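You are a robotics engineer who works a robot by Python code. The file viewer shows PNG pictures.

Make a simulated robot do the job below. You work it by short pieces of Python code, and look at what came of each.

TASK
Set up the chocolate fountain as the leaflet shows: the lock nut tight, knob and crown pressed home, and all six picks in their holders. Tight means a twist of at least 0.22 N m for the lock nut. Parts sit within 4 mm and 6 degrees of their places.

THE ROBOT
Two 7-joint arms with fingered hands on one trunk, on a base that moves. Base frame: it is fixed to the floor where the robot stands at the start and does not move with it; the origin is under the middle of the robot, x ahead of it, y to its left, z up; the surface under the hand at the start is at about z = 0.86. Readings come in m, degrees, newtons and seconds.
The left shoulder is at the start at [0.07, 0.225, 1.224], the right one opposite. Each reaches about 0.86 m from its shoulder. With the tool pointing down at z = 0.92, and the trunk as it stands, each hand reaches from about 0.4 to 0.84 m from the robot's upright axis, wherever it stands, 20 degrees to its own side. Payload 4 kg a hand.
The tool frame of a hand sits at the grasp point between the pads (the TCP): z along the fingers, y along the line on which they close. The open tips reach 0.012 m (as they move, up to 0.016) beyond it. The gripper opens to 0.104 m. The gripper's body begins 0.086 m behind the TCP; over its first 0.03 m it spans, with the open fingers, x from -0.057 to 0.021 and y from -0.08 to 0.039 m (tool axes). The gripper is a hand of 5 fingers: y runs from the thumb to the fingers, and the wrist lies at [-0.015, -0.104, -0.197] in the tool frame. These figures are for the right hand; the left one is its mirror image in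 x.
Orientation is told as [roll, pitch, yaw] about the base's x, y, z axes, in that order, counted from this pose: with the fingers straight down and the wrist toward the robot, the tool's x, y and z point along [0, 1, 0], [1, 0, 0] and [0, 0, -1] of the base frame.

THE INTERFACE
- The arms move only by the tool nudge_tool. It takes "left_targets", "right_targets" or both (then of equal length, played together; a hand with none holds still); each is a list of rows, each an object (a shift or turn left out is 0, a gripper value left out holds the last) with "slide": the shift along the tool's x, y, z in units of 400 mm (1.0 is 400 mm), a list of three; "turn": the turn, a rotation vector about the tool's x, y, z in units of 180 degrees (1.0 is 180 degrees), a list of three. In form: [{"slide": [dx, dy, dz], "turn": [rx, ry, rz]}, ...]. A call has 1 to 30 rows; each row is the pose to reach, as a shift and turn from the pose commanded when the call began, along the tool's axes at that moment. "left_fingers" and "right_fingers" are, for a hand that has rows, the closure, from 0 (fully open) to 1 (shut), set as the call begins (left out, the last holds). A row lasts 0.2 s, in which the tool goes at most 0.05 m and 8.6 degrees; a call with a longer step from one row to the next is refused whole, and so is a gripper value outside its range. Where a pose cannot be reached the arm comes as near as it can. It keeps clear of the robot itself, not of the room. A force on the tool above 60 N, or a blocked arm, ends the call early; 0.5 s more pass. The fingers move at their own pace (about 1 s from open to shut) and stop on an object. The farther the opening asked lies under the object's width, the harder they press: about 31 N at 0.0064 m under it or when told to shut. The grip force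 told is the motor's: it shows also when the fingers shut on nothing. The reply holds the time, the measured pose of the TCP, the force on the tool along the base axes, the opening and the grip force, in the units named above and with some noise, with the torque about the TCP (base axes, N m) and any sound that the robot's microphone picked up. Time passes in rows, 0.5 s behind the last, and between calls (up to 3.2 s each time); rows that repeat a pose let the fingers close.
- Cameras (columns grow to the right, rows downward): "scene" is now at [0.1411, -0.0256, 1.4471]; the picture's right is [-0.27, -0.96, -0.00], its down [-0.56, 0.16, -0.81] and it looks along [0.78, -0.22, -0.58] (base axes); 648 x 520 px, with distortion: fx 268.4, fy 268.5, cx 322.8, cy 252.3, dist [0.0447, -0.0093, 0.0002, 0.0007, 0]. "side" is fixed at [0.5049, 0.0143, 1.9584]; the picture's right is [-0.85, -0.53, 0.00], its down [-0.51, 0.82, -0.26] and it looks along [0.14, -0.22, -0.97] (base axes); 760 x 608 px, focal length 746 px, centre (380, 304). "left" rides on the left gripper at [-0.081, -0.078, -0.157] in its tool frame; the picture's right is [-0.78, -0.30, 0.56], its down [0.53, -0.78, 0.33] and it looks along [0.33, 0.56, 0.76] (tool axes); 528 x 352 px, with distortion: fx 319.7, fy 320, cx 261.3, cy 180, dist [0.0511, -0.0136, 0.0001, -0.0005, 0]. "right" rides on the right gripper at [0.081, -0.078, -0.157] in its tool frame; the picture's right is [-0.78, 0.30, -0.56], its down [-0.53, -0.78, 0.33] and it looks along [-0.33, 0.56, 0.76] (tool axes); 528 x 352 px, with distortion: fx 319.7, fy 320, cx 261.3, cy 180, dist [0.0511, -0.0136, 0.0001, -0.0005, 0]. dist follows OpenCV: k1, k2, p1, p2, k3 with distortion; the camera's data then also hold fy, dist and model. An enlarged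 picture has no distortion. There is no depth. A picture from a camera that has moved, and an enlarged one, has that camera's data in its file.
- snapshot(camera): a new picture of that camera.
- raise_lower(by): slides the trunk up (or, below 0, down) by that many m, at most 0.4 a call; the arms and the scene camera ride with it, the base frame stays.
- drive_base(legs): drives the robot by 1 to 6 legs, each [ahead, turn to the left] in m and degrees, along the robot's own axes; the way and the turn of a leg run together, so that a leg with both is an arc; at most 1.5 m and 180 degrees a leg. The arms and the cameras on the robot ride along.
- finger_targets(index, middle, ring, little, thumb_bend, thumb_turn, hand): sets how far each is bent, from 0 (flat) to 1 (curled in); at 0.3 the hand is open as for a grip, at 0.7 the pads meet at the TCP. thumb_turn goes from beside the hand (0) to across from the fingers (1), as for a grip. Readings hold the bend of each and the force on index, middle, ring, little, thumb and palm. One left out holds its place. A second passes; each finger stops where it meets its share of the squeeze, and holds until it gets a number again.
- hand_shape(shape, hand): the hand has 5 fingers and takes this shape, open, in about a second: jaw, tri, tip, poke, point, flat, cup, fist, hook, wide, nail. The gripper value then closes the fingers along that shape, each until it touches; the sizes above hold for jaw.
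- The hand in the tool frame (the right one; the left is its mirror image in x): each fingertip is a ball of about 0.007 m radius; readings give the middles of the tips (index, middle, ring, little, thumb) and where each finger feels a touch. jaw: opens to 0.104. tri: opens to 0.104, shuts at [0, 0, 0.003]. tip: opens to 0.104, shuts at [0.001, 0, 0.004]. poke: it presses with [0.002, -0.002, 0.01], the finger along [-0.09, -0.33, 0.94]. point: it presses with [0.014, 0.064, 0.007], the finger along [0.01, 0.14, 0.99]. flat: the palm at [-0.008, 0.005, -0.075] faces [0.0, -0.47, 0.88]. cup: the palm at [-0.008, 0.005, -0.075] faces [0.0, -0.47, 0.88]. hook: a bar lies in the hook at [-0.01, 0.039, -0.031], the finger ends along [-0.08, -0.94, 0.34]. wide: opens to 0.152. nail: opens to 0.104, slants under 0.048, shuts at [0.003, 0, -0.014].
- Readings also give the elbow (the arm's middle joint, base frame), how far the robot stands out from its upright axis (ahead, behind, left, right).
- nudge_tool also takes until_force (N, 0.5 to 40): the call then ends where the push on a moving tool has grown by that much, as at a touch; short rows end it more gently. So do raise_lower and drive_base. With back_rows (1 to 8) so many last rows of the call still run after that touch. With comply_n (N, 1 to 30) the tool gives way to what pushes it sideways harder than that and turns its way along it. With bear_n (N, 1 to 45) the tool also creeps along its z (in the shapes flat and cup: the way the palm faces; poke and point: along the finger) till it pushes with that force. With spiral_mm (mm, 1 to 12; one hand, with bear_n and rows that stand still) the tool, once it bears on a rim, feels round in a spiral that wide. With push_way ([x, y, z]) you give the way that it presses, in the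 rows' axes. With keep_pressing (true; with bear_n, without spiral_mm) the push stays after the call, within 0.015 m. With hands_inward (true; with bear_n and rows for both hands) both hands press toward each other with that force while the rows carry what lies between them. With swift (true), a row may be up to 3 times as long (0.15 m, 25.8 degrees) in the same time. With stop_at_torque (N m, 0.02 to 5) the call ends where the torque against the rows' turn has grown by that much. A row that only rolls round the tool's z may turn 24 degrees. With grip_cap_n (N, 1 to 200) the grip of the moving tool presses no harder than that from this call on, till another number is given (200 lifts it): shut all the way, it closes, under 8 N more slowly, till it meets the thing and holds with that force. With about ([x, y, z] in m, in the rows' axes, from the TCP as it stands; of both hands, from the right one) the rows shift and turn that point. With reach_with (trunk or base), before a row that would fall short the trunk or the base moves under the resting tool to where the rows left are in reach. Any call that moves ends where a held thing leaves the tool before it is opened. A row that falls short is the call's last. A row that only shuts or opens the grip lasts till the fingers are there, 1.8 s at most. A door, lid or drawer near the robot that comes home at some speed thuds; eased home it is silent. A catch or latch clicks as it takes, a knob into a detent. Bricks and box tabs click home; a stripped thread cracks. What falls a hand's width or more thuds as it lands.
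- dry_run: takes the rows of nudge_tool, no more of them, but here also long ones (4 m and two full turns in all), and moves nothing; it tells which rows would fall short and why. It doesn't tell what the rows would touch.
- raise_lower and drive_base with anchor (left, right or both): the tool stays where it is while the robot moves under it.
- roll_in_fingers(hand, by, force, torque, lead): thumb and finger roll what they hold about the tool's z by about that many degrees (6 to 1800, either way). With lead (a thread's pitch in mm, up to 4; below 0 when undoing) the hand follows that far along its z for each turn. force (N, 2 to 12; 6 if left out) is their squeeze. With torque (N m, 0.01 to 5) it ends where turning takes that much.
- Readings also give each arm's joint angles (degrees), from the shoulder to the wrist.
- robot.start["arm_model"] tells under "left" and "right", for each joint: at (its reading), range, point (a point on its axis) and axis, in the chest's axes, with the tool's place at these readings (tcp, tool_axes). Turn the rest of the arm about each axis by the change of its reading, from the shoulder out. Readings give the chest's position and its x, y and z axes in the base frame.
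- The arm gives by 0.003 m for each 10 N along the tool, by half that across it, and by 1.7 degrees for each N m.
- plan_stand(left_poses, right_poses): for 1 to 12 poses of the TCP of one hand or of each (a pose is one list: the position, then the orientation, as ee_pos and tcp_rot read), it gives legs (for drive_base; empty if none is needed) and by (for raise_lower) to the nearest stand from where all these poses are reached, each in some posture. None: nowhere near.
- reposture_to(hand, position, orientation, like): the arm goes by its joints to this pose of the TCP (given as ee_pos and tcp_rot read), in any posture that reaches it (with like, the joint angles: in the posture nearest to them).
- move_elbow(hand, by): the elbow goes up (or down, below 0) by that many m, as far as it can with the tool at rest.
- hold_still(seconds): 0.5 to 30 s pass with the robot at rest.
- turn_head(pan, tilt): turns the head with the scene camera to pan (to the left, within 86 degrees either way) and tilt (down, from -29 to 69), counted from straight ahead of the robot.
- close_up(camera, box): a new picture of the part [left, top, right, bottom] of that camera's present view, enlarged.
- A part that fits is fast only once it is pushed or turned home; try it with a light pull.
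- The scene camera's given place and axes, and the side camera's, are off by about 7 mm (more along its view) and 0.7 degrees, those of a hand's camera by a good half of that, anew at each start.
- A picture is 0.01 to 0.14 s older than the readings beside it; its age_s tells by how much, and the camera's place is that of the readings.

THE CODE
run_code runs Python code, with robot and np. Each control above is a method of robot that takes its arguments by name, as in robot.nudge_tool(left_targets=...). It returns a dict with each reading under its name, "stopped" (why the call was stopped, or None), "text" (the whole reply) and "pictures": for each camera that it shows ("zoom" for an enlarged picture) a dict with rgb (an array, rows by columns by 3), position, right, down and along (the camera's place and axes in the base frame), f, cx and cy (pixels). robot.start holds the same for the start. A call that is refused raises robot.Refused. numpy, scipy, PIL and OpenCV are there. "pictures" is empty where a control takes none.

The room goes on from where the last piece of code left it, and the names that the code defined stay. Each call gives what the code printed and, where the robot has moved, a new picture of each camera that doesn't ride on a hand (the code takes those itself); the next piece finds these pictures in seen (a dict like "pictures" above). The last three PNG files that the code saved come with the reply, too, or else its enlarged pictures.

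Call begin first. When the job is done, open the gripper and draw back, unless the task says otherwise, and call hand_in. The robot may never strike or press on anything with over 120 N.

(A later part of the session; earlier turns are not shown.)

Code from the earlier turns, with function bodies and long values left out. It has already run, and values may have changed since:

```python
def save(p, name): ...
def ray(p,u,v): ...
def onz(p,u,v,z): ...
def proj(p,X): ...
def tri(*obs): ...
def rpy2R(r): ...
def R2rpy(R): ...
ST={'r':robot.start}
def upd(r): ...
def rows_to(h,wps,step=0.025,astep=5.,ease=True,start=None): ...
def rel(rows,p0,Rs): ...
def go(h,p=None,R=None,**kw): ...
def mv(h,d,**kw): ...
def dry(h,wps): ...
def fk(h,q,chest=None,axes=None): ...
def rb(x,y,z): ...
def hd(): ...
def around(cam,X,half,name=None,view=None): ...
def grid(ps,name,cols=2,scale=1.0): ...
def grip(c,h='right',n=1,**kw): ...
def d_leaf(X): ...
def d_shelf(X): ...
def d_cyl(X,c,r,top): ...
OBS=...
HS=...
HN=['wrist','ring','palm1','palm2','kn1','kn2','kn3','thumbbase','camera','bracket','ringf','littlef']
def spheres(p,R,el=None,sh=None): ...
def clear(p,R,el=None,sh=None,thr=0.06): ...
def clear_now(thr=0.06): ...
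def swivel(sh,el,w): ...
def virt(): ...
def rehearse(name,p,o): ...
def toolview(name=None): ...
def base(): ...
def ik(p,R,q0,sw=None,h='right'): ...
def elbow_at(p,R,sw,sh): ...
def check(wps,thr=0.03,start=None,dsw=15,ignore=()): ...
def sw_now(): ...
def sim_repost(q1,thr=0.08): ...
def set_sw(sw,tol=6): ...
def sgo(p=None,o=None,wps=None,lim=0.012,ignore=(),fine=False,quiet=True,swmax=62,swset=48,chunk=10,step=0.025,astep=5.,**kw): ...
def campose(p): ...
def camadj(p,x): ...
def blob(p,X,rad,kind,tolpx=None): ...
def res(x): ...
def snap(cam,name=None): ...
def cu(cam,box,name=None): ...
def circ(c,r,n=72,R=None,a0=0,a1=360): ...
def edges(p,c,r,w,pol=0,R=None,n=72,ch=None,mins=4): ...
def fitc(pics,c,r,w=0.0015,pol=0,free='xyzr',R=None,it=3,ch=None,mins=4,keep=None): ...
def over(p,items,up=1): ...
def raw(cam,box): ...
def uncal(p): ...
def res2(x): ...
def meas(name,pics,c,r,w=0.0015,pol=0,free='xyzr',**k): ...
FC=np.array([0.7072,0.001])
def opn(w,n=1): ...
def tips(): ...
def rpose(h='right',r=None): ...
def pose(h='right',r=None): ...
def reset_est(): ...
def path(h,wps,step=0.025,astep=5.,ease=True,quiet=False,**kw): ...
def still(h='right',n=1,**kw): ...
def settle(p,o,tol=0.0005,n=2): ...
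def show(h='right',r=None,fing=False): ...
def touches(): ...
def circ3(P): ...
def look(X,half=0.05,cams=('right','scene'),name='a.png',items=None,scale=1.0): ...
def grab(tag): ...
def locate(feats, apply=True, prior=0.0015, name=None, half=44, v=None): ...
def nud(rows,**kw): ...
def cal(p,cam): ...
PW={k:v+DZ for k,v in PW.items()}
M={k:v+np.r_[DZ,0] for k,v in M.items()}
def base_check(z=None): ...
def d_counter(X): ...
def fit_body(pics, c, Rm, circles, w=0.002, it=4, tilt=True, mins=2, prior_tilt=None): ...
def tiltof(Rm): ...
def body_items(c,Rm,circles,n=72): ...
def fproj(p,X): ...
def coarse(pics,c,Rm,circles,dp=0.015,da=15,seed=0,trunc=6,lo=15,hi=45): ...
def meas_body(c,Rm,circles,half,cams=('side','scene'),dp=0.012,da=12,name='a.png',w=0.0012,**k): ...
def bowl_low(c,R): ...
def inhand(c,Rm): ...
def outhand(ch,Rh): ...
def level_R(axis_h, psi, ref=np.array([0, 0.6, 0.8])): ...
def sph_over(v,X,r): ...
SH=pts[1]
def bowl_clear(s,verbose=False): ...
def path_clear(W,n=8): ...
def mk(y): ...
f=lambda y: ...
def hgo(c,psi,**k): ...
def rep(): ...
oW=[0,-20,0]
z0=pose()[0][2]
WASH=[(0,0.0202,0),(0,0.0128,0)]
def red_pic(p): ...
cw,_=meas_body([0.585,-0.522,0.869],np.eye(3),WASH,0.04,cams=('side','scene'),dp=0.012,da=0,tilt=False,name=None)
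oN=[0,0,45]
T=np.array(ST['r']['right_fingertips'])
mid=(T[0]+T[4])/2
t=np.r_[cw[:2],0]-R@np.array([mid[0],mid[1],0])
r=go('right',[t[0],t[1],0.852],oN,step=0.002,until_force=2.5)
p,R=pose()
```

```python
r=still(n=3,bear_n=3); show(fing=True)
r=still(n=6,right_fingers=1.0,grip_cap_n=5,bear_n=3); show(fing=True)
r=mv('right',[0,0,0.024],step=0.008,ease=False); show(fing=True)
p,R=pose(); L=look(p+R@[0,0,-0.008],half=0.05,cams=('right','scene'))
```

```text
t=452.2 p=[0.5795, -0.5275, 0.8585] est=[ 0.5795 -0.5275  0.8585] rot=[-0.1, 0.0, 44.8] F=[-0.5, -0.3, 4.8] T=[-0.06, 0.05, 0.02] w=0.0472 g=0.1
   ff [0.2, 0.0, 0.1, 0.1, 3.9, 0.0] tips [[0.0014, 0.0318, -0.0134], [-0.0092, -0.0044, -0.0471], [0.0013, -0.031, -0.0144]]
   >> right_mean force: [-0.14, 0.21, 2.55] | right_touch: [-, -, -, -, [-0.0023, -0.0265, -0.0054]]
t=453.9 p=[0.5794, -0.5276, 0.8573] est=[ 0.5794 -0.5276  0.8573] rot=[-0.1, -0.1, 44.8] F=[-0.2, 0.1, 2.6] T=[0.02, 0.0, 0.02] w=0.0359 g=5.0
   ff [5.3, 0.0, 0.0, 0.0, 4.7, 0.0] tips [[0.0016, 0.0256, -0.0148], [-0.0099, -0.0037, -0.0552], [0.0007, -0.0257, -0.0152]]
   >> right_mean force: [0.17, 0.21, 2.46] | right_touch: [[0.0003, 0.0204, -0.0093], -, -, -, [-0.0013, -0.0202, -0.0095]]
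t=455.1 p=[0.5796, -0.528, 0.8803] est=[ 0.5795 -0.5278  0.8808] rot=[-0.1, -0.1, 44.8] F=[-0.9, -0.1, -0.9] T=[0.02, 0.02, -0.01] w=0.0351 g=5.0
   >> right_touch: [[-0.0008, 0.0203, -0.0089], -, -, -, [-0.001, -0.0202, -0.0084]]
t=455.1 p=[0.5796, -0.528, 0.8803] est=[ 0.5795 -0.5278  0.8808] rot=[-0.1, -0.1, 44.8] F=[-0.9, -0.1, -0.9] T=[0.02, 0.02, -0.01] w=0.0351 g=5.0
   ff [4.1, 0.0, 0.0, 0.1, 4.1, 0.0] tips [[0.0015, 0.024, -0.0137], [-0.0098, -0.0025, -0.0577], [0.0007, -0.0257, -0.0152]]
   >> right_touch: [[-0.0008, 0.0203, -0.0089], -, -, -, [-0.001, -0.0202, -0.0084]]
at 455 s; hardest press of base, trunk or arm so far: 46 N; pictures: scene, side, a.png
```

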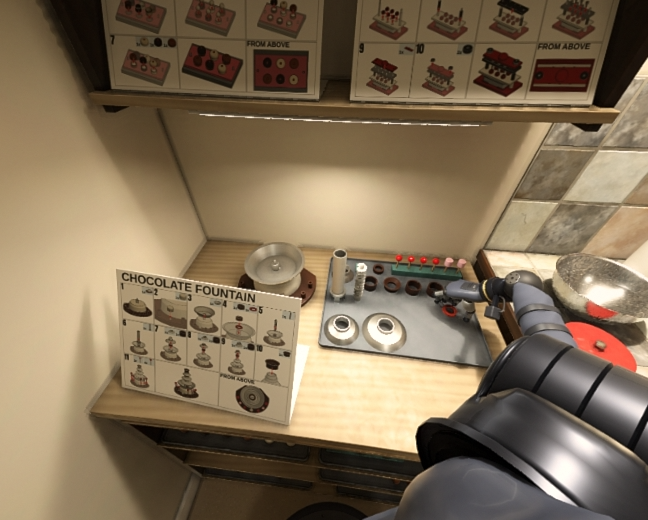

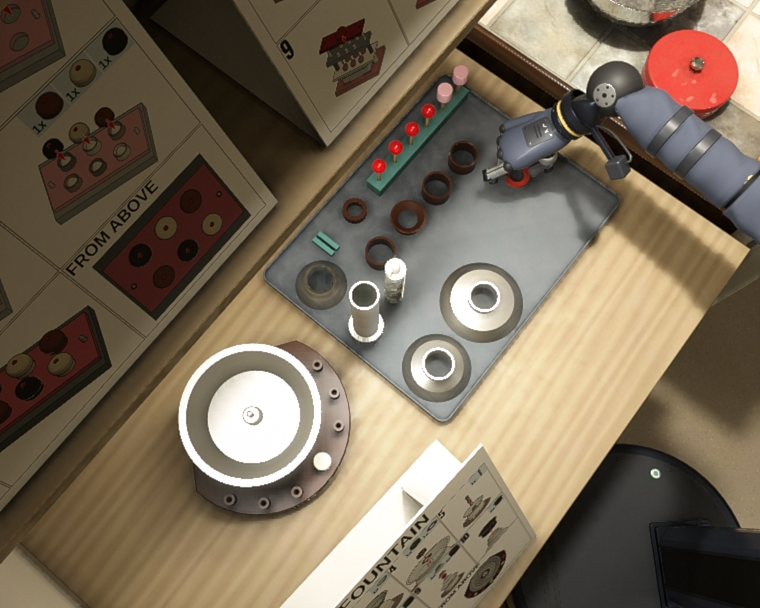

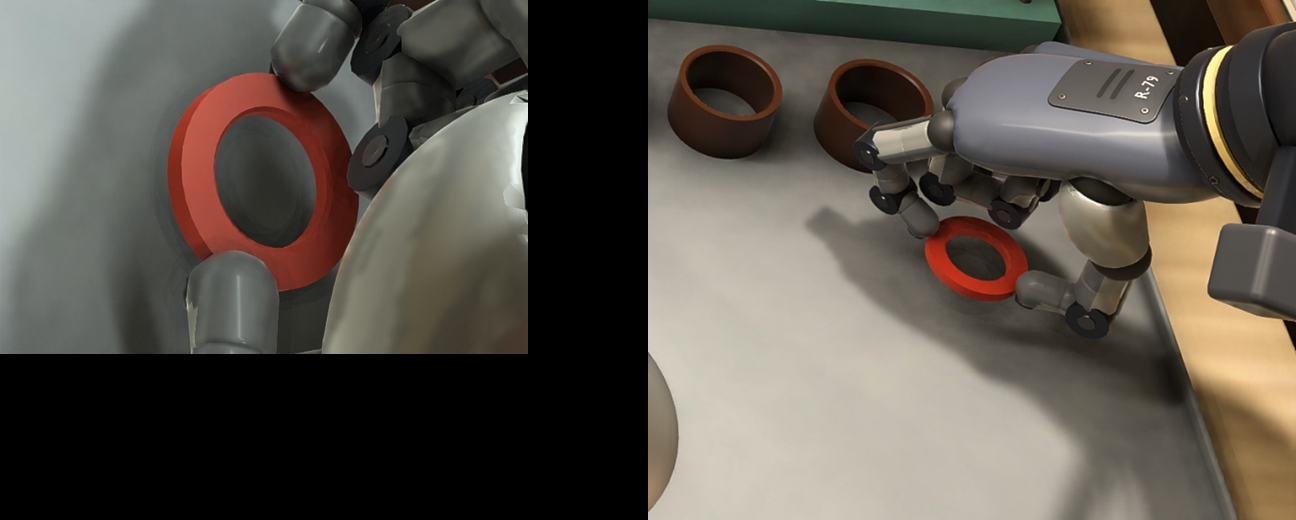

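```python
p,R=pose(); cw,Rw=meas_body(p+R@[-0.001,0,-0.0105],np.eye(3),WASH,0.045,cams=('right','scene'),dp=0.003,da=12,name=None); ch,Rh=inhand(cw,Rw); print(ch,Rh[:,2])
sgo([0.58,-0.50,0.95],oN,step=0.015); upd(robot.hold_still(seconds=1)); show(fing=True)
cw,Rw=meas_body(*outhand(ch,Rh),WASH,0.045,cams=('right','scene'),dp=0.003,da=12,name=None); ch,Rh=inhand(cw,Rw); print(ch,Rh[:,2])
oF=[0,0,52]
sgo(wps=[([0.61,-0.38,1.09],oN),([0.68,-0.06,1.09],oF),([FC[0],FC[1],1.03],oF),([FC[0],FC[1],0.985],oF)],ignore=('housing','bowlF'),step=0.02); show(fing=True); rep()
cw,Rw=meas_body(*outhand(ch,Rh),WASH,0.045,cams=('right','scene','side'),dp=0.003,da=10); ch,Rh=inhand(cw,Rw); print(ch,Rh[:,2],cw[:2]-FC)
```

```text
body [ 0.58   -0.5283  0.8914] tilt [-0.79  0.19] (0.18, 174, 242)
[-0.0007  0.0001 -0.0106] [ 0.0104 -0.0057 -0.9999]
t=457.9 p=[0.5813, -0.5007, 0.9491] est=[ 0.5804 -0.5002  0.9498] rot=[0.1, 0.3, 45.4] F=[-0.8, -0.2, -0.2] T=[-0.01, 0.0, 0.0] w=0.0351 g=4.6
   ff [3.9, 0.1, 0.1, 0.0, 4.0, 0.0] tips [[0.0015, 0.024, -0.0137], [-0.0098, -0.0025, -0.0577], [0.0007, -0.0257, -0.0152]]
   >> right_mean force: [0.15, -0.03, -0.41] | right_touch: [[-0.001, 0.0202, -0.0085], -, -, -, [-0.0005, -0.0194, -0.0092]]
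body [ 0.5811 -0.5007  0.9593] tilt [-0.03 -0.95] (0.15, 197, 285)
[-0.0008  0.0001 -0.0095] [-0.0107 -0.0144 -0.9998]
t=470.0 p=[0.7093, 0.0003, 0.9826] est=[0.7076 0.0009 0.9846] rot=[-0.2, -0.1, 52.3] F=[-0.4, -1.1, -0.3] T=[-0.01, 0.04, 0.0] w=0.0342 g=4.9
   ff [4.1, 0.0, 0.0, 0.1, 4.2, 0.0] tips [[0.0019, 0.0239, -0.013], [-0.0098, -0.0025, -0.0577], [0.0021, -0.025, -0.0153]]
   >> right_touch: [[-0.0015, 0.0199, -0.009], -, -, -, [0.0005, -0.0195, -0.0091]]
36 [46.0, 24.6, -24.1, 60.9, 41.1, -62.9, -11.4] [0.4165, -0.288, 1.1464] [4.1, 0.0, 0.0, 0.1, 4.2, 0.0] [-0.4, -1.1, -0.3] {'bowlF': (0.042, 'ringf')}
body [0.708  0.0007 0.9939] tilt [ 0.84 -0.3 ] (0.12, 233, 337)
[-0.0005  0.0001 -0.0093] [-0.0154  0.0052 -0.9999] [ 0.0008 -0.0003]
at 470 s; hardest press of base, trunk or arm so far: 46 N; pictures: scene, side, a.png
```

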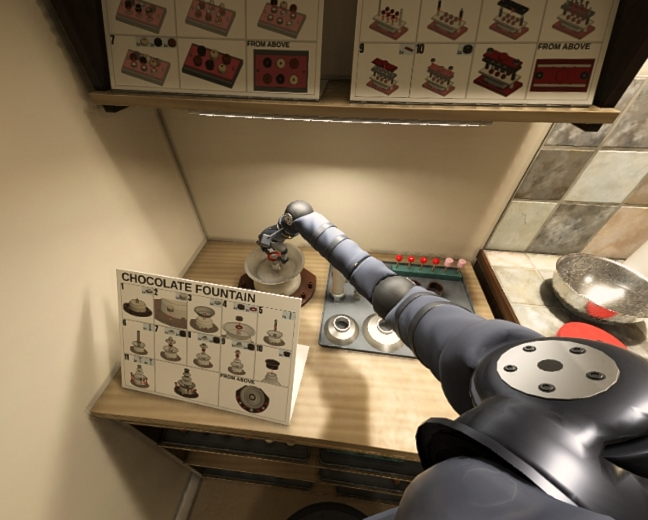

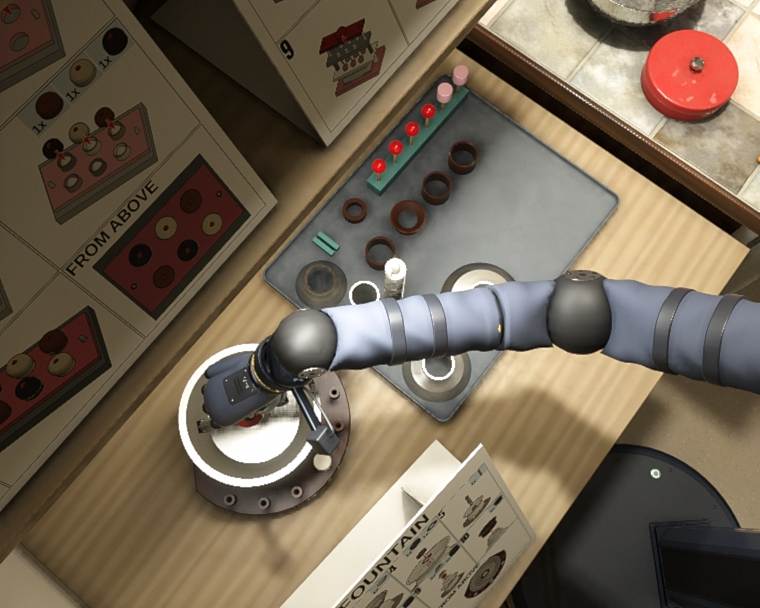

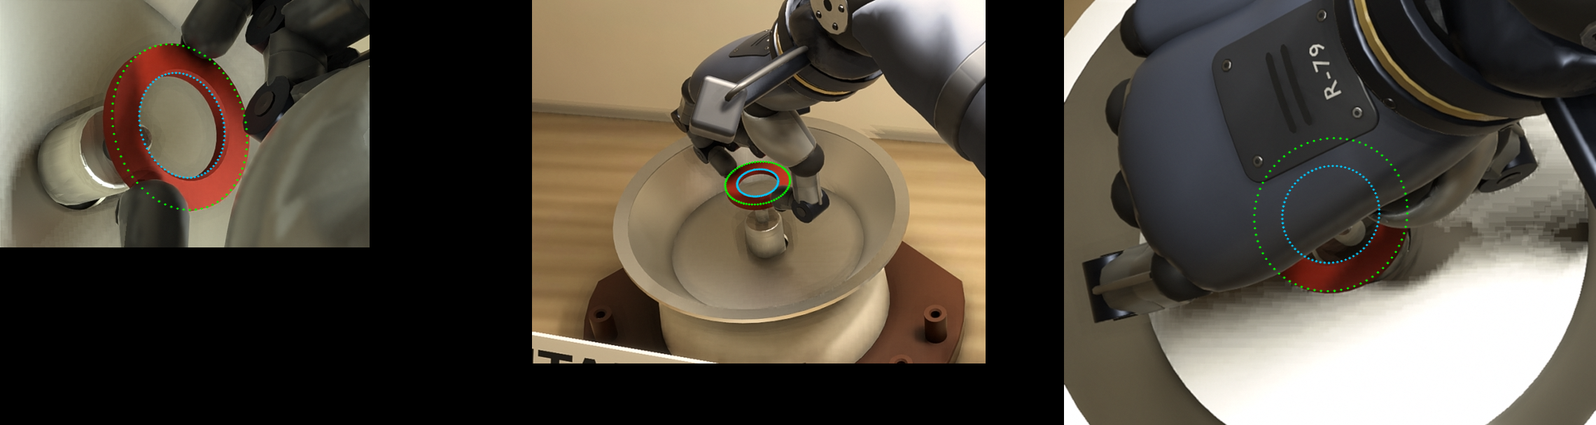

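```python
mv('right',[FC[0]-cw[0],FC[1]-cw[1],0.9705-cw[2]],step=0.005,quiet=True); show()
cw,Rw=meas_body(*outhand(ch,Rh),WASH,0.035,cams=('scene','side'),dp=0.002,da=0,tilt=False); print(cw[:2]-FC)
d=np.r_[FC-cw[:2],0]
if np.linalg.norm(d)<0.002:
    mv('right',d+[0,0,-0.0015],quiet=True)
    r=mv('right',[0,0,-0.02],step=0.002,until_force=1.5); show(fing=True)
    p,R=pose(); L=look(p+R@ch,half=0.04,cams=('right','scene'),name='b.png')
```

```text
t=471.8 p=[0.7066, 0.0006, 0.9615] est=[0.7067 0.0011 0.9612] rot=[-0.3, -0.1, 52.3] F=[0.4, 0.1, -0.4] T=[-0.02, 0.02, 0.02] w=0.0342 g=5.1
   >> right_touch: [[-0.0008, 0.0205, -0.0093], -, -, -, [-0.0007, -0.0203, -0.0089]]
body [0.7048 0.0009 0.9718] tilt [ 0.81 -0.29] (0.22, 144, 209)
[-0.0024 -0.0001]
at 472 s; hardest press of base, trunk or arm so far: 46 N; pictures: scene, side, a.png
```

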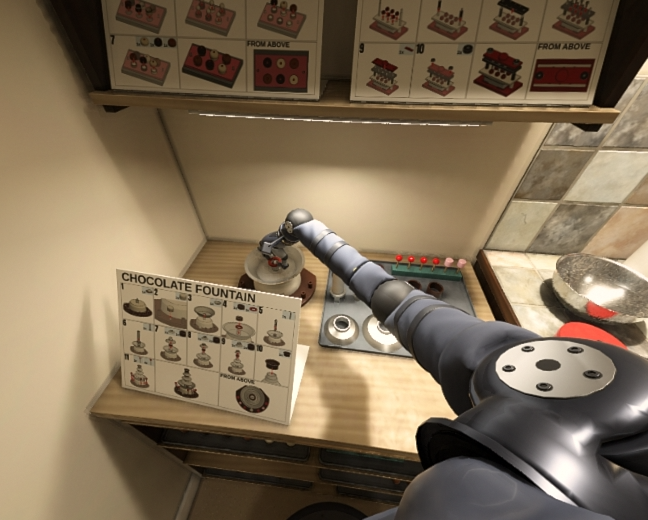

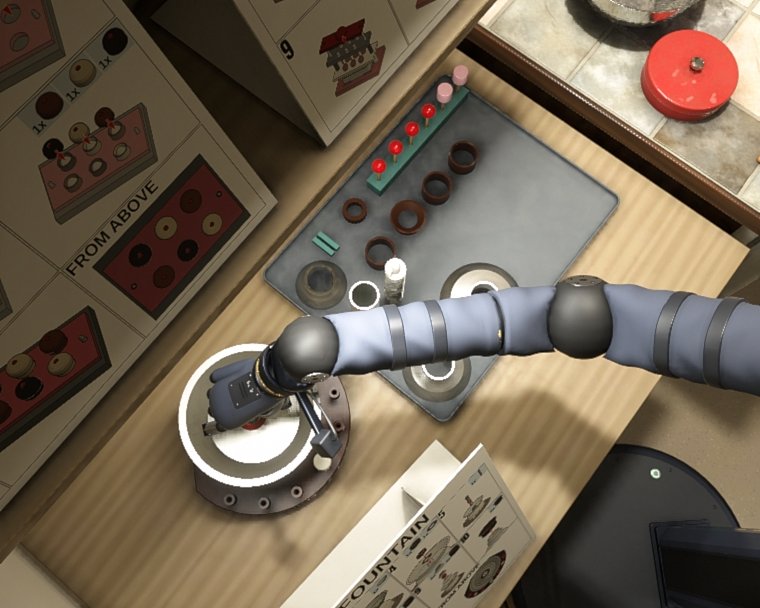

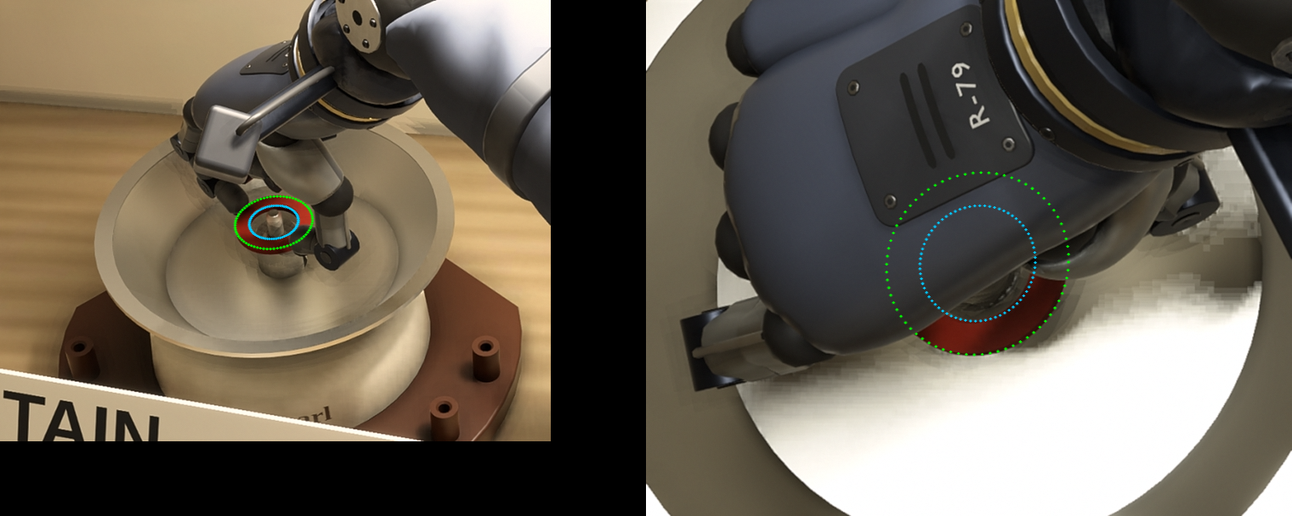

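```python
SHAFT=np.r_[FC,0.9767]; BOSS=np.r_[FC,0.9628]
z=around('right',np.r_[FC,0.965],62); zs_=around('side',np.r_[FC,0.97],32)
c0,R0_=outhand(ch,Rh); o1=fit_body([z],c0,np.eye(3),WASH,w=0.0015,tilt=False); print('hand',o1[0],o1[2:])
s1=fitc([z],SHAFT,0.0024,0.0015,free='xy',mins=2); print('shaft',s1)
o2=fitc([zs_],np.r_[FC,0.971],0.0128,0.002,free='xy',mins=2); print('side inner',o2)
grid([over(z,body_items(o1[0],np.eye(3),WASH)+[circ(SHAFT,0.0024,n=16),circ(BOSS,0.0103,n=36),circ(np.r_[FC,0.939],0.012,n=36)]),over(zs_,[circ(np.r_[FC,0.971],0.0202),circ(np.r_[FC,0.971],0.0128),circ(BOSS,0.0103,n=36)])],'a.png')
```

```text
hand [0.7071 0.0008 0.9709] (0.19, 124, 161)
shaft (array([0.7078, 0.0009, 0.9767, 0.0024]), 0.11, 65)
side inner (array([0.7084, 0.0016, 0.971 , 0.0128]), 0.46, 14)
at 472 s; hardest press of base, trunk or arm so far: 46 N; pictures: a.png
```

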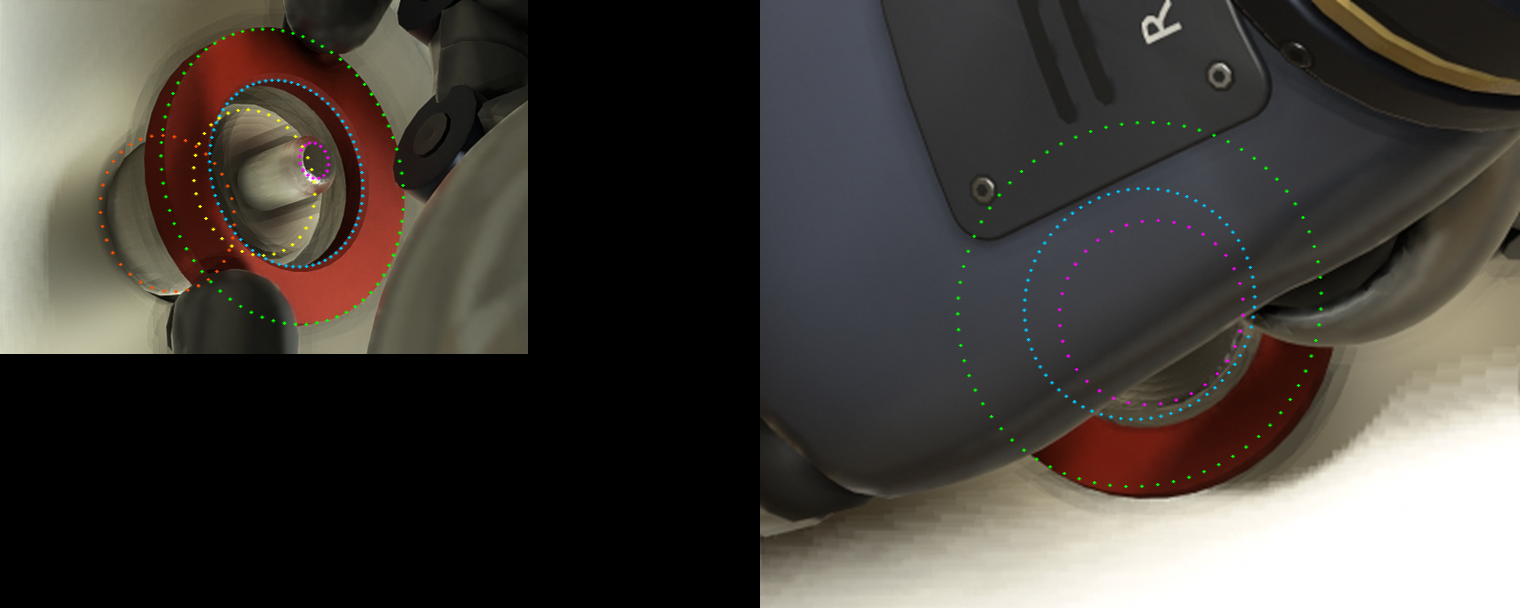

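```python
mv('right',[0.0009,0,-0.002],quiet=True)
r=mv('right',[0,0,-0.02],step=0.002,until_force=1.5); show(fing=True)
p,R=pose(); print(p+R@ch); L=look(p+R@ch,half=0.04,cams=('right','scene'))
```

```text
t=475.4 p=[0.7057, 0.0009, 0.9453] est=[0.7076 0.0011 0.9453] rot=[0.0, -0.3, 52.1] F=[2.4, -0.8, 2.3] T=[0.0, 0.06, 0.0] w=0.0354 g=3.0
   >> stopped in row 13 (right hand): the force on the tool changed by as much as was asked; the commanded pose now lies on the row's line, as far along as the tool got | right_touch: [[-0.0011, 0.02, -0.0093], [-0.0043, 0.002, -0.0312], -, -, [-0.0013, -0.0214, -0.0084]]
t=475.4 p=[0.7057, 0.0009, 0.9453] est=[0.7076 0.0011 0.9453] rot=[0.0, -0.3, 52.1] F=[2.4, -0.8, 2.3] T=[0.0, 0.06, 0.0] w=0.0354 g=3.0
   ff [2.8, 3.3, 0.0, 0.1, 2.3, 0.0] tips [[0.0016, 0.0242, -0.0139], [-0.0085, -0.0046, -0.0552], [0.0014, -0.0266, -0.0143]]
   >> stopped in row 13 (right hand): the force on the tool changed by as much as was asked; the commanded pose now lies on the row's line, as far along as the tool got | right_touch: [[-0.0011, 0.02, -0.0093], [-0.0043, 0.002, -0.0312], -, -, [-0.0013, -0.0214, -0.0084]]
[0.708  0.0009 0.9546]
at 475 s; hardest press of base, trunk or arm so far: 46 N; pictures: scene, side, a.png
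```

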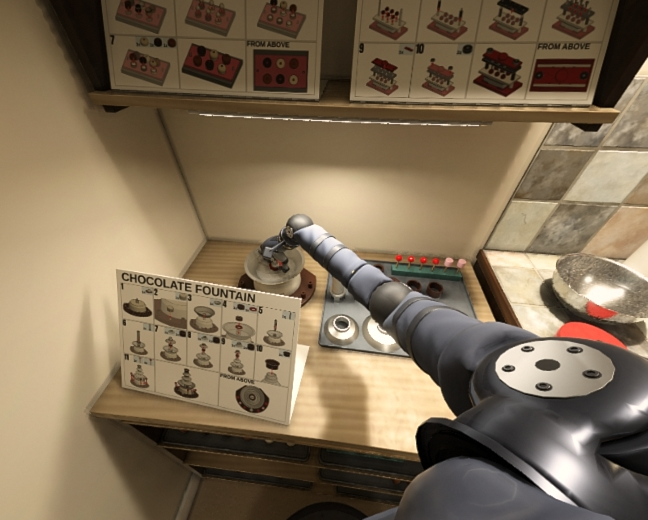

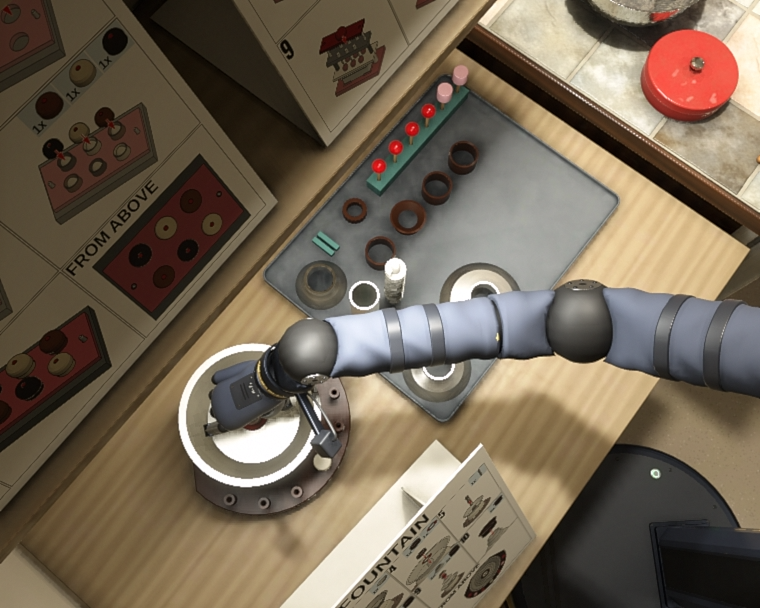

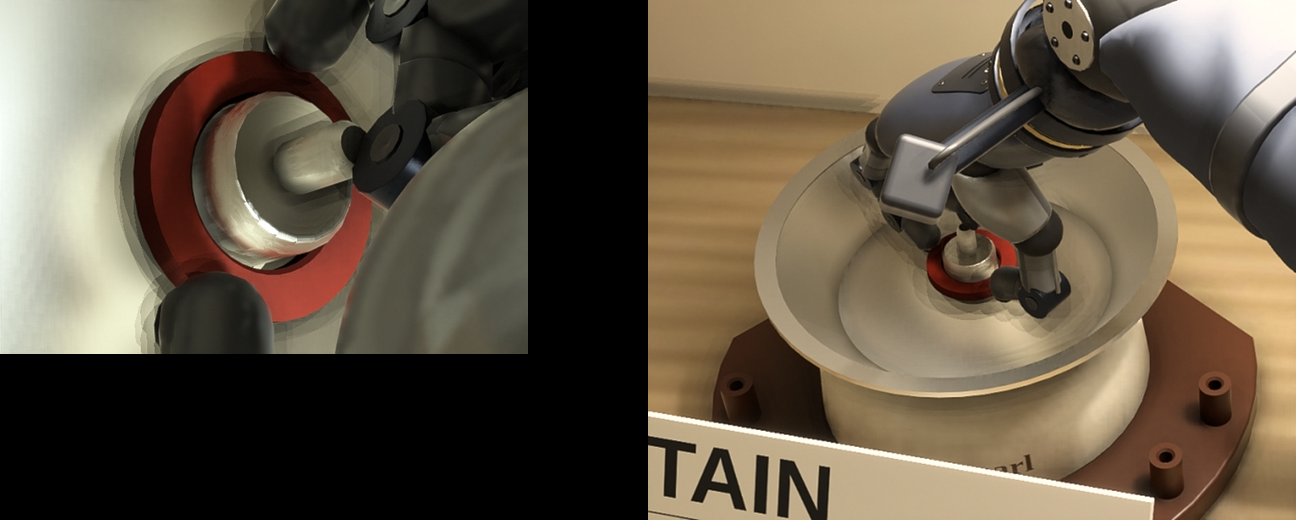

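```python
mv('right',[0,0,0.0015],quiet=True); opn(0.046,n=3); show(fing=True)
r=mv('right',[0,0,0.03],step=0.006,until_force=3); 
sgo([FC[0]-0.01,FC[1]-0.01,1.04],oF,ignore=('housing','bowlF'))
cw,Rw=meas_body(np.r_[FC,0.944],np.eye(3),WASH,0.04,cams=('right','scene'),dp=0.003,da=5)
```

```text
t=477.3 p=[0.7057, 0.001, 0.9453] est=[0.7073 0.0011 0.9466] rot=[-0.1, -0.2, 52.2] F=[-0.6, 0.8, -0.1] T=[-0.03, 0.04, -0.03] w=0.0467 g=0.2
   ff [0.0, 0.6, 0.0, 0.0, 0.0, 0.0] tips [[0.0008, 0.0294, -0.0134], [-0.0104, -0.0031, -0.055], [0.0004, -0.0313, -0.014]]
   >> right_mean force: [0.35, -0.65, 1.16] | right_touch: [-, [-0.0042, 0.0013, -0.0302], -, -, -]
t=479.1 p=[0.7077, -0.0003, 0.9753] est=[0.7074 0.0009 0.9764] rot=[-0.2, -0.3, 52.2] F=[-0.5, 0.0, 0.1] T=[0.03, -0.04, 0.01] w=0.0467 g=0.1
body [0.7073 0.0002 0.9445] tilt [-3.73  1.9 ] (0.19, 176, 256)
at 480 s; hardest press of base, trunk or arm so far: 46 N; pictures: scene, side, a.png
```

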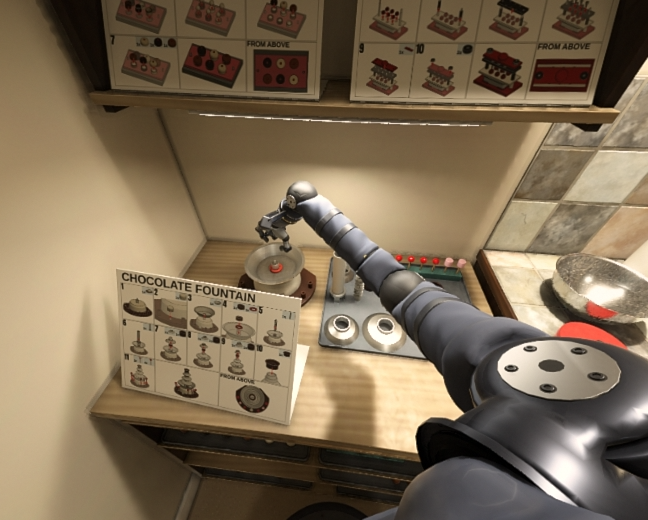

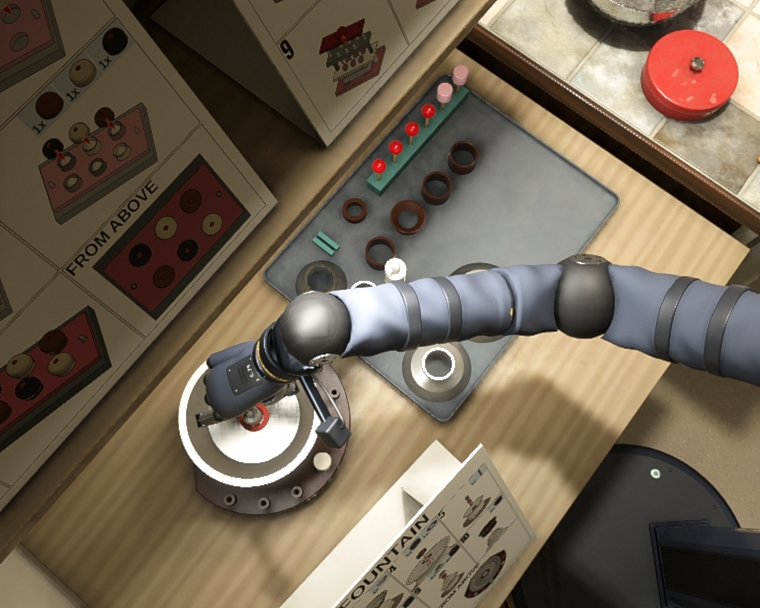

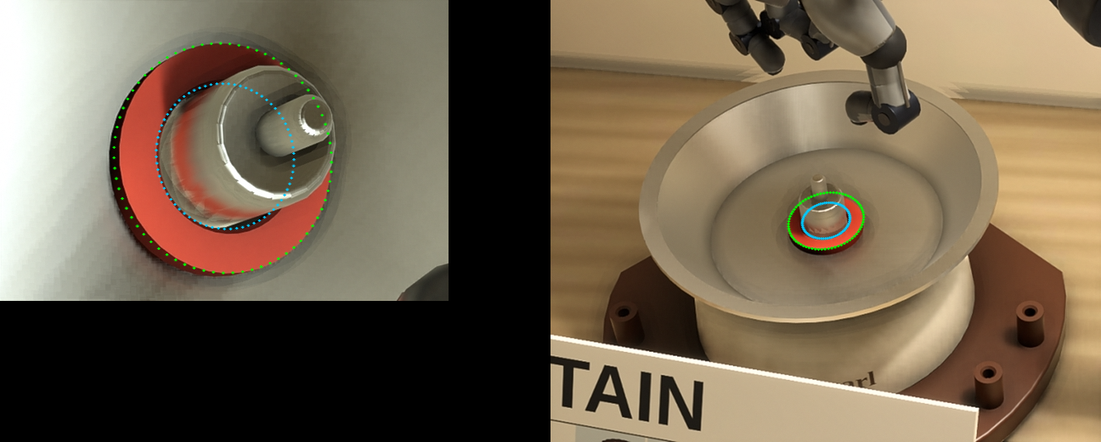

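```python
sgo(wps=[([0.67,-0.07,1.10],[0,0,48]),([0.66,-0.40,1.10],[0,0,30])],ignore=('housing','bowlF'))
cw,Rw=meas_body(np.r_[FC,0.944],np.eye(3),WASH,0.04,cams=('side','scene'),dp=0.003,da=5,name=None)
sgo([0.60,-0.46,1.08],[0,0,20])
NUT=M['nut'][:3].copy(); zn=around('side',NUT,55); zn2=around('scene',NUT,50)
a=fitc([zn,zn2],NUT,0.0122,0.0012,free='xyzr',mins=2); print(a); print(fitc([zn],a[0][:3],0.0185,0.002,free='r',mins=2))
pts_=[np.r_[NUT[:2]+rr_*np.array([np.cos(np.radians(a_)),np.sin(np.radians(a_))]),0.868] for a_ in range(0,360,30) for rr_ in (0.03,0.05)]
its=[np.array(pts_),np.r_[NUT[:2]+[0.05,0],0.868],np.r_[NUT[:2]+[0,0.05],0.868],circ(a[0][:3],a[0][3],n=36)]
grid([over(zn,its),over(zn2,its)],'a.png')
for i in range(1,5): OBS[f'p{i}']=(PW[f'r{i}'][:2],0.0106,0.9465)
for yaw in (20,30,40,50):
    R=rpy2R([0,0,yaw]); p=np.r_[NUT[:2],0.877]; el,d=elbow_at(p,R,45,SH); print(yaw,round(d,3),clear(p,R,el,SH,0.04))
```

```text
body [0.7064 0.0007 0.9442] tilt [-1.57  0.31] (0.13, 205, 286)
(array([ 0.7674, -0.3491,  0.8784,  0.0123]), 0.16, 122)
(array([ 0.7674, -0.3491,  0.8784,  0.019 ]), 0.24, 48)
20 0.593 {'auger': (0.013, 'camera'), 'p1': (0.011, 'palm2'), 'p2': (0.033, 'palm2')}
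30 0.604 {'auger': (0.027, 'camera'), 'p1': (0.011, 'palm2'), 'p2': (0.031, 'palm2')}
40 0.618 {'p1': (0.007, 'thumbbase'), 'p2': (0.032, 'palm2')}
50 0.633 {'p1': (-0.0, 'thumbbase'), 'p2': (0.034, 'palm2')}
at 488 s; hardest press of base, trunk or arm so far: 46 N; pictures: scene, side, a.png
```

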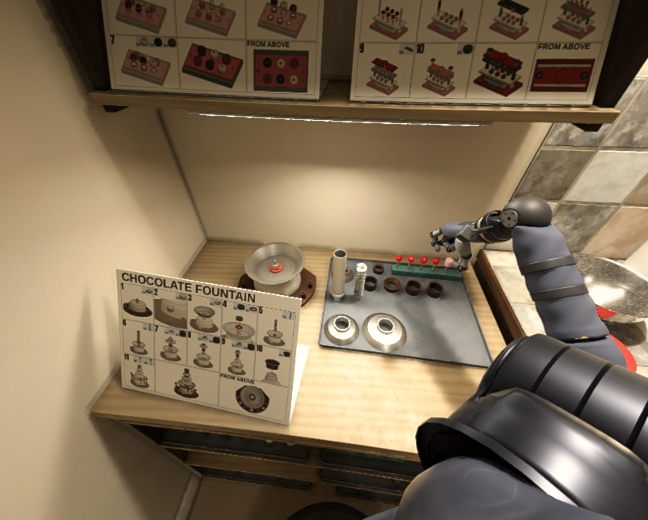

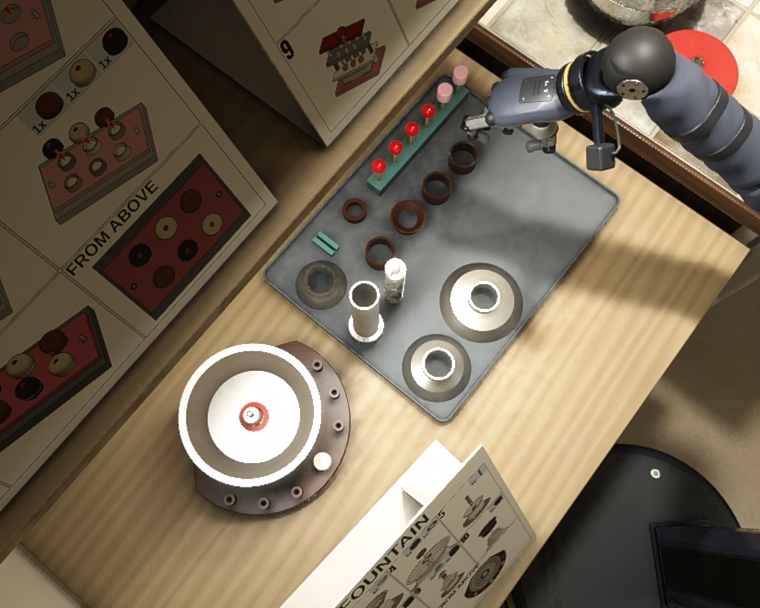

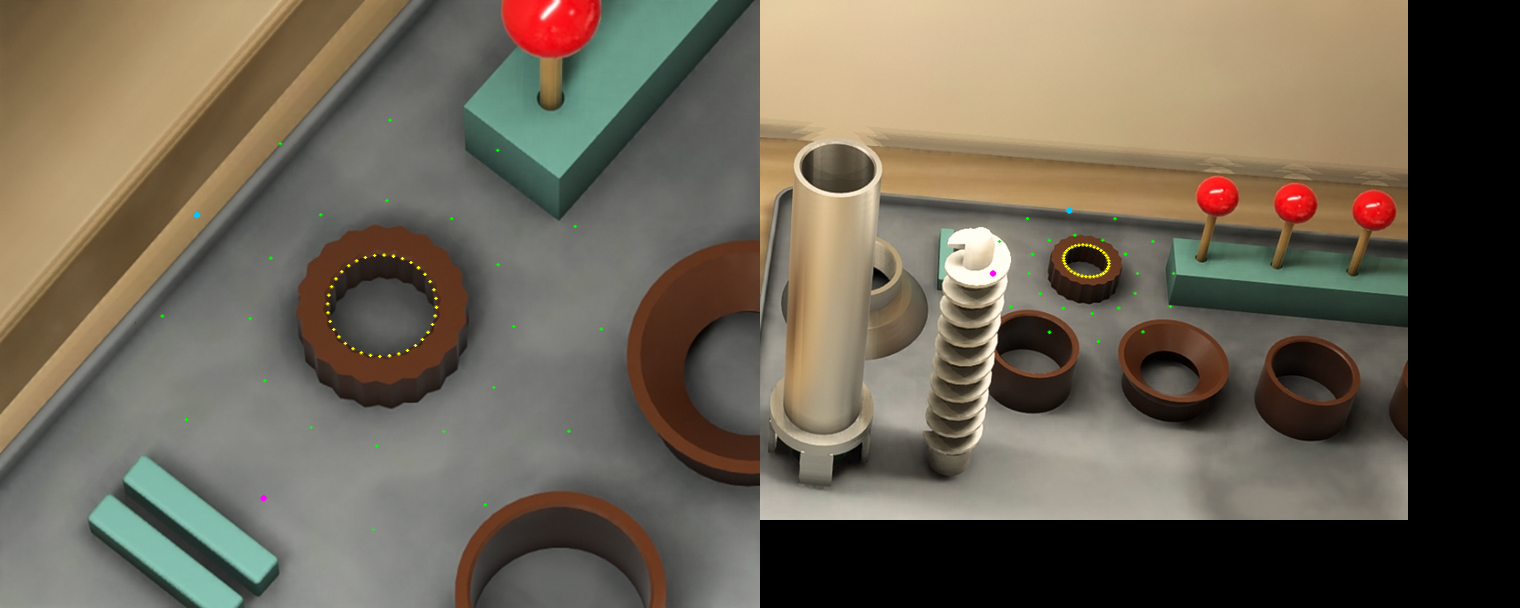

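```python
HS=np.vstack([HS,[[-0.036,-0.008,-0.058,0.011],[-0.046,-0.015,-0.092,0.013],[0.0,-0.042,-0.035,0.012]]]); HN+=['littletip','palmedge','thumbmid']
OBS['crown']=([0.689,-0.3798],0.028,0.887); OBS['sp1']=([0.6953,-0.3083],0.024,0.895); OBS['sp2']=([0.6767,-0.4467],0.024,0.895)
upd(robot.hand_shape(shape='tip',hand='right')); opn(0.048); show(fing=True)
NUT=np.array([0.7674,-0.3491,0.8784]); oN=[0,0,28]
sgo([NUT[0]-0.02,NUT[1]-0.02,1.02],oN); sgo([NUT[0],NUT[1],0.96],oN); sgo([NUT[0],NUT[1],0.905],oN,lim=0.005,step=0.012); show(); print(clear_now(0.03))
dl,ims=locate([(NUT,0.0123,0)],prior=0.001)
L=look(NUT+[0,0,0.015],half=0.07,cams=('right','scene'),items=[circ(NUT,0.019),tips()[0],tips()[4]])
```

```text
t=491.0 p=[0.5995, -0.4608, 1.0808] est=[ 0.5999 -0.4601  1.0802] rot=[-0.1, 0.0, 19.8] F=[-0.5, 0.2, -1.0] T=[-0.01, -0.07, 0.02] w=0.0453 g=0.1
   ff [0.1, 0.1, 0.1, 0.0, 0.1, 0.0] tips [[0.0002, 0.027, 0.0029], [-0.009, -0.0041, -0.048], [0.0004, -0.0299, 0.0032]]
   >> right_mean force: [-0.12, -0.14, 0.0]
t=496.6 p=[0.7675, -0.3479, 0.9042] est=[ 0.7674 -0.3489  0.9049] rot=[-0.1, 0.1, 28.2] F=[-0.6, 0.4, -0.5] T=[0.0, -0.03, -0.01] w=0.0474 g=0.2
{'p1': (0.014, 'littletip')}
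  feat [ 0.0014 -0.0007  0.    ] (0.18, 61)
  shift [-0.0009  0.0006 -0.0007]
at 497 s; hardest press of base, trunk or arm so far: 46 N; pictures: scene, side, a.png
```

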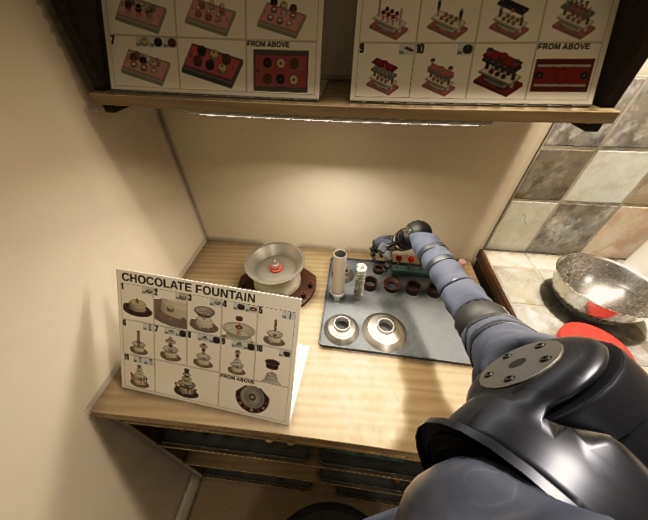

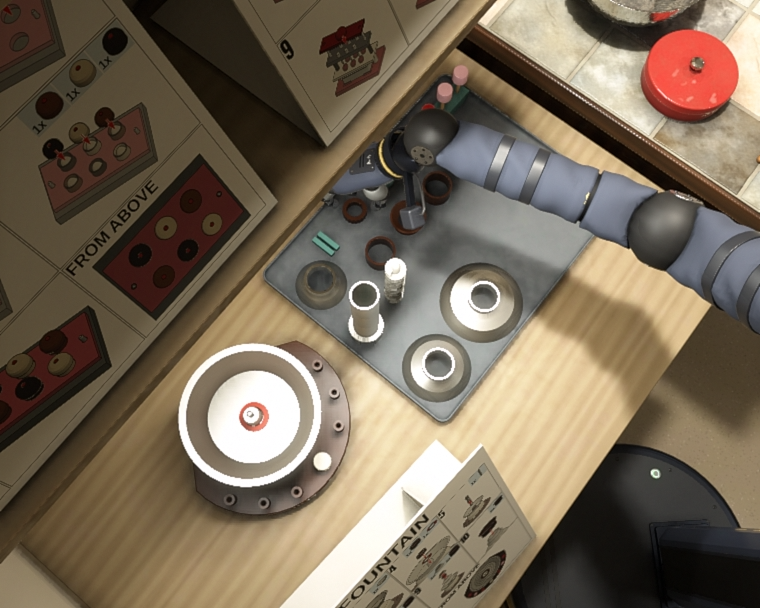

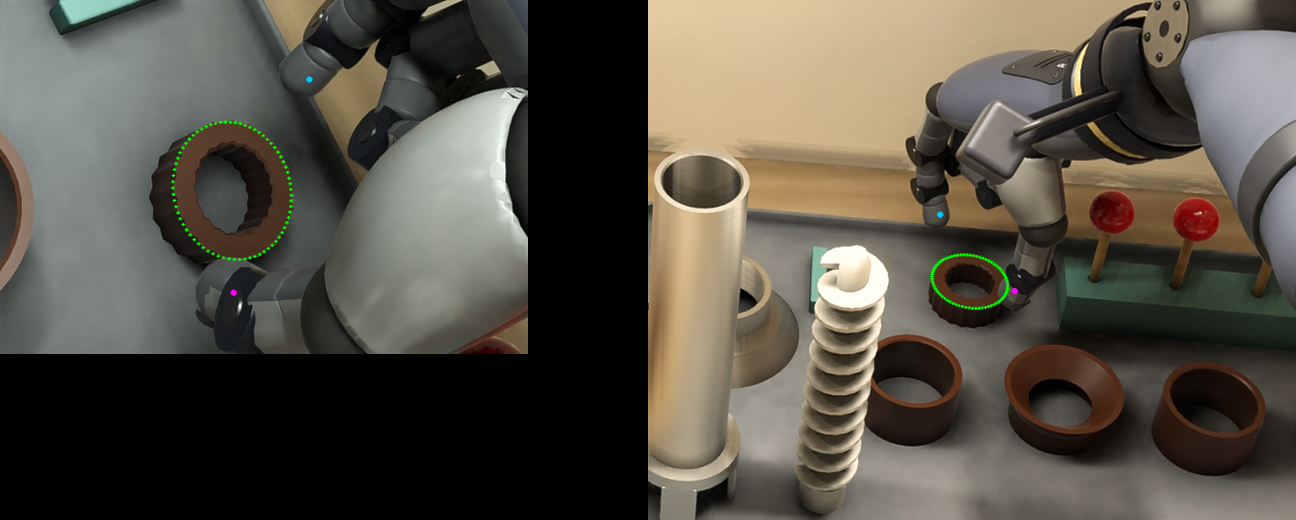

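```python
go('right',[NUT[0],NUT[1],0.89],oN,step=0.005,quiet=True)
r=go('right',[NUT[0],NUT[1],0.872],oN,step=0.002,until_force=2); p,R=pose(); print([p+R@x_ for x_ in touches()])
mv('right',[0,0,0.001],quiet=True); r=grip(1.0,n=3,grip_cap_n=12); show(fing=True)
mv('right',[0,0,0.03],step=0.008,quiet=True); show(fing=True)
NUTB=[(0,0.0123,0),(0,0.019,0)]
p,R=pose(); cn,Rn=meas_body(p+R@[0,0,-0.001],np.eye(3),NUTB,0.04,cams=('right','scene'),dp=0.003,da=8); ch,Rh=inhand(cn,Rn); print(ch,Rh[:,2])
```

```text
t=500.5 p=[0.7689, -0.3506, 0.8764] est=[ 0.7674 -0.3491  0.8764] rot=[0.4, -0.1, 28.1] F=[0.0, 0.3, 0.8] T=[0.02, 0.04, 0.0] w=0.0475 g=0.0
   >> stopped in row 11 (right hand): the force on the tool changed by as much as was asked; the commanded pose now lies on the row's line, as far along as the tool got | right_touch: [-, -, -, -, [0.0043, -0.0364, 0.0118]]
[array([ 0.7333, -0.3624,  0.8646])]
t=502.4 p=[0.7693, -0.3478, 0.8776] est=[ 0.7677 -0.3489  0.8775] rot=[0.4, -0.1, 28.1] F=[-0.2, -0.5, -0.3] T=[0.0, -0.03, 0.01] w=0.0339 g=12.2
   ff [10.6, 0.0, 0.0, 0.1, 10.5, 0.0] tips [[0.0002, 0.0228, 0.0042], [-0.0089, -0.0044, -0.0534], [-0.0005, -0.0246, 0.0027]]
   >> right_mean force: [0.11, 0.18, 0.02] | right_touch: [[-0.0005, 0.0188, 0.004], -, -, -, [0.0009, -0.0191, 0.0029]]
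t=503.8 p=[0.7687, -0.3495, 0.906] est=[ 0.7679 -0.349   0.9072] rot=[0.3, -0.1, 28.1] F=[-0.7, 1.0, 0.3] T=[0.02, 0.01, -0.02] w=0.0339 g=11.6
   ff [10.5, 0.0, 0.0, 0.0, 10.5, 0.0] tips [[0.0002, 0.0228, 0.0042], [-0.0087, -0.0018, -0.0595], [-0.0005, -0.0246, 0.0027]]
   >> right_touch: [[0.0003, 0.0189, 0.0044], -, -, -, [0.0004, -0.0185, 0.0031]]
body [ 0.7685 -0.3491  0.9081] tilt [0.4  0.33] (0.29, 172, 295)
[-0.0004  0.0005 -0.0009] [ 0.0037  0.0095 -0.9999]
at 504 s; hardest press of base, trunk or arm so far: 46 N; pictures: scene, side, a.png
```

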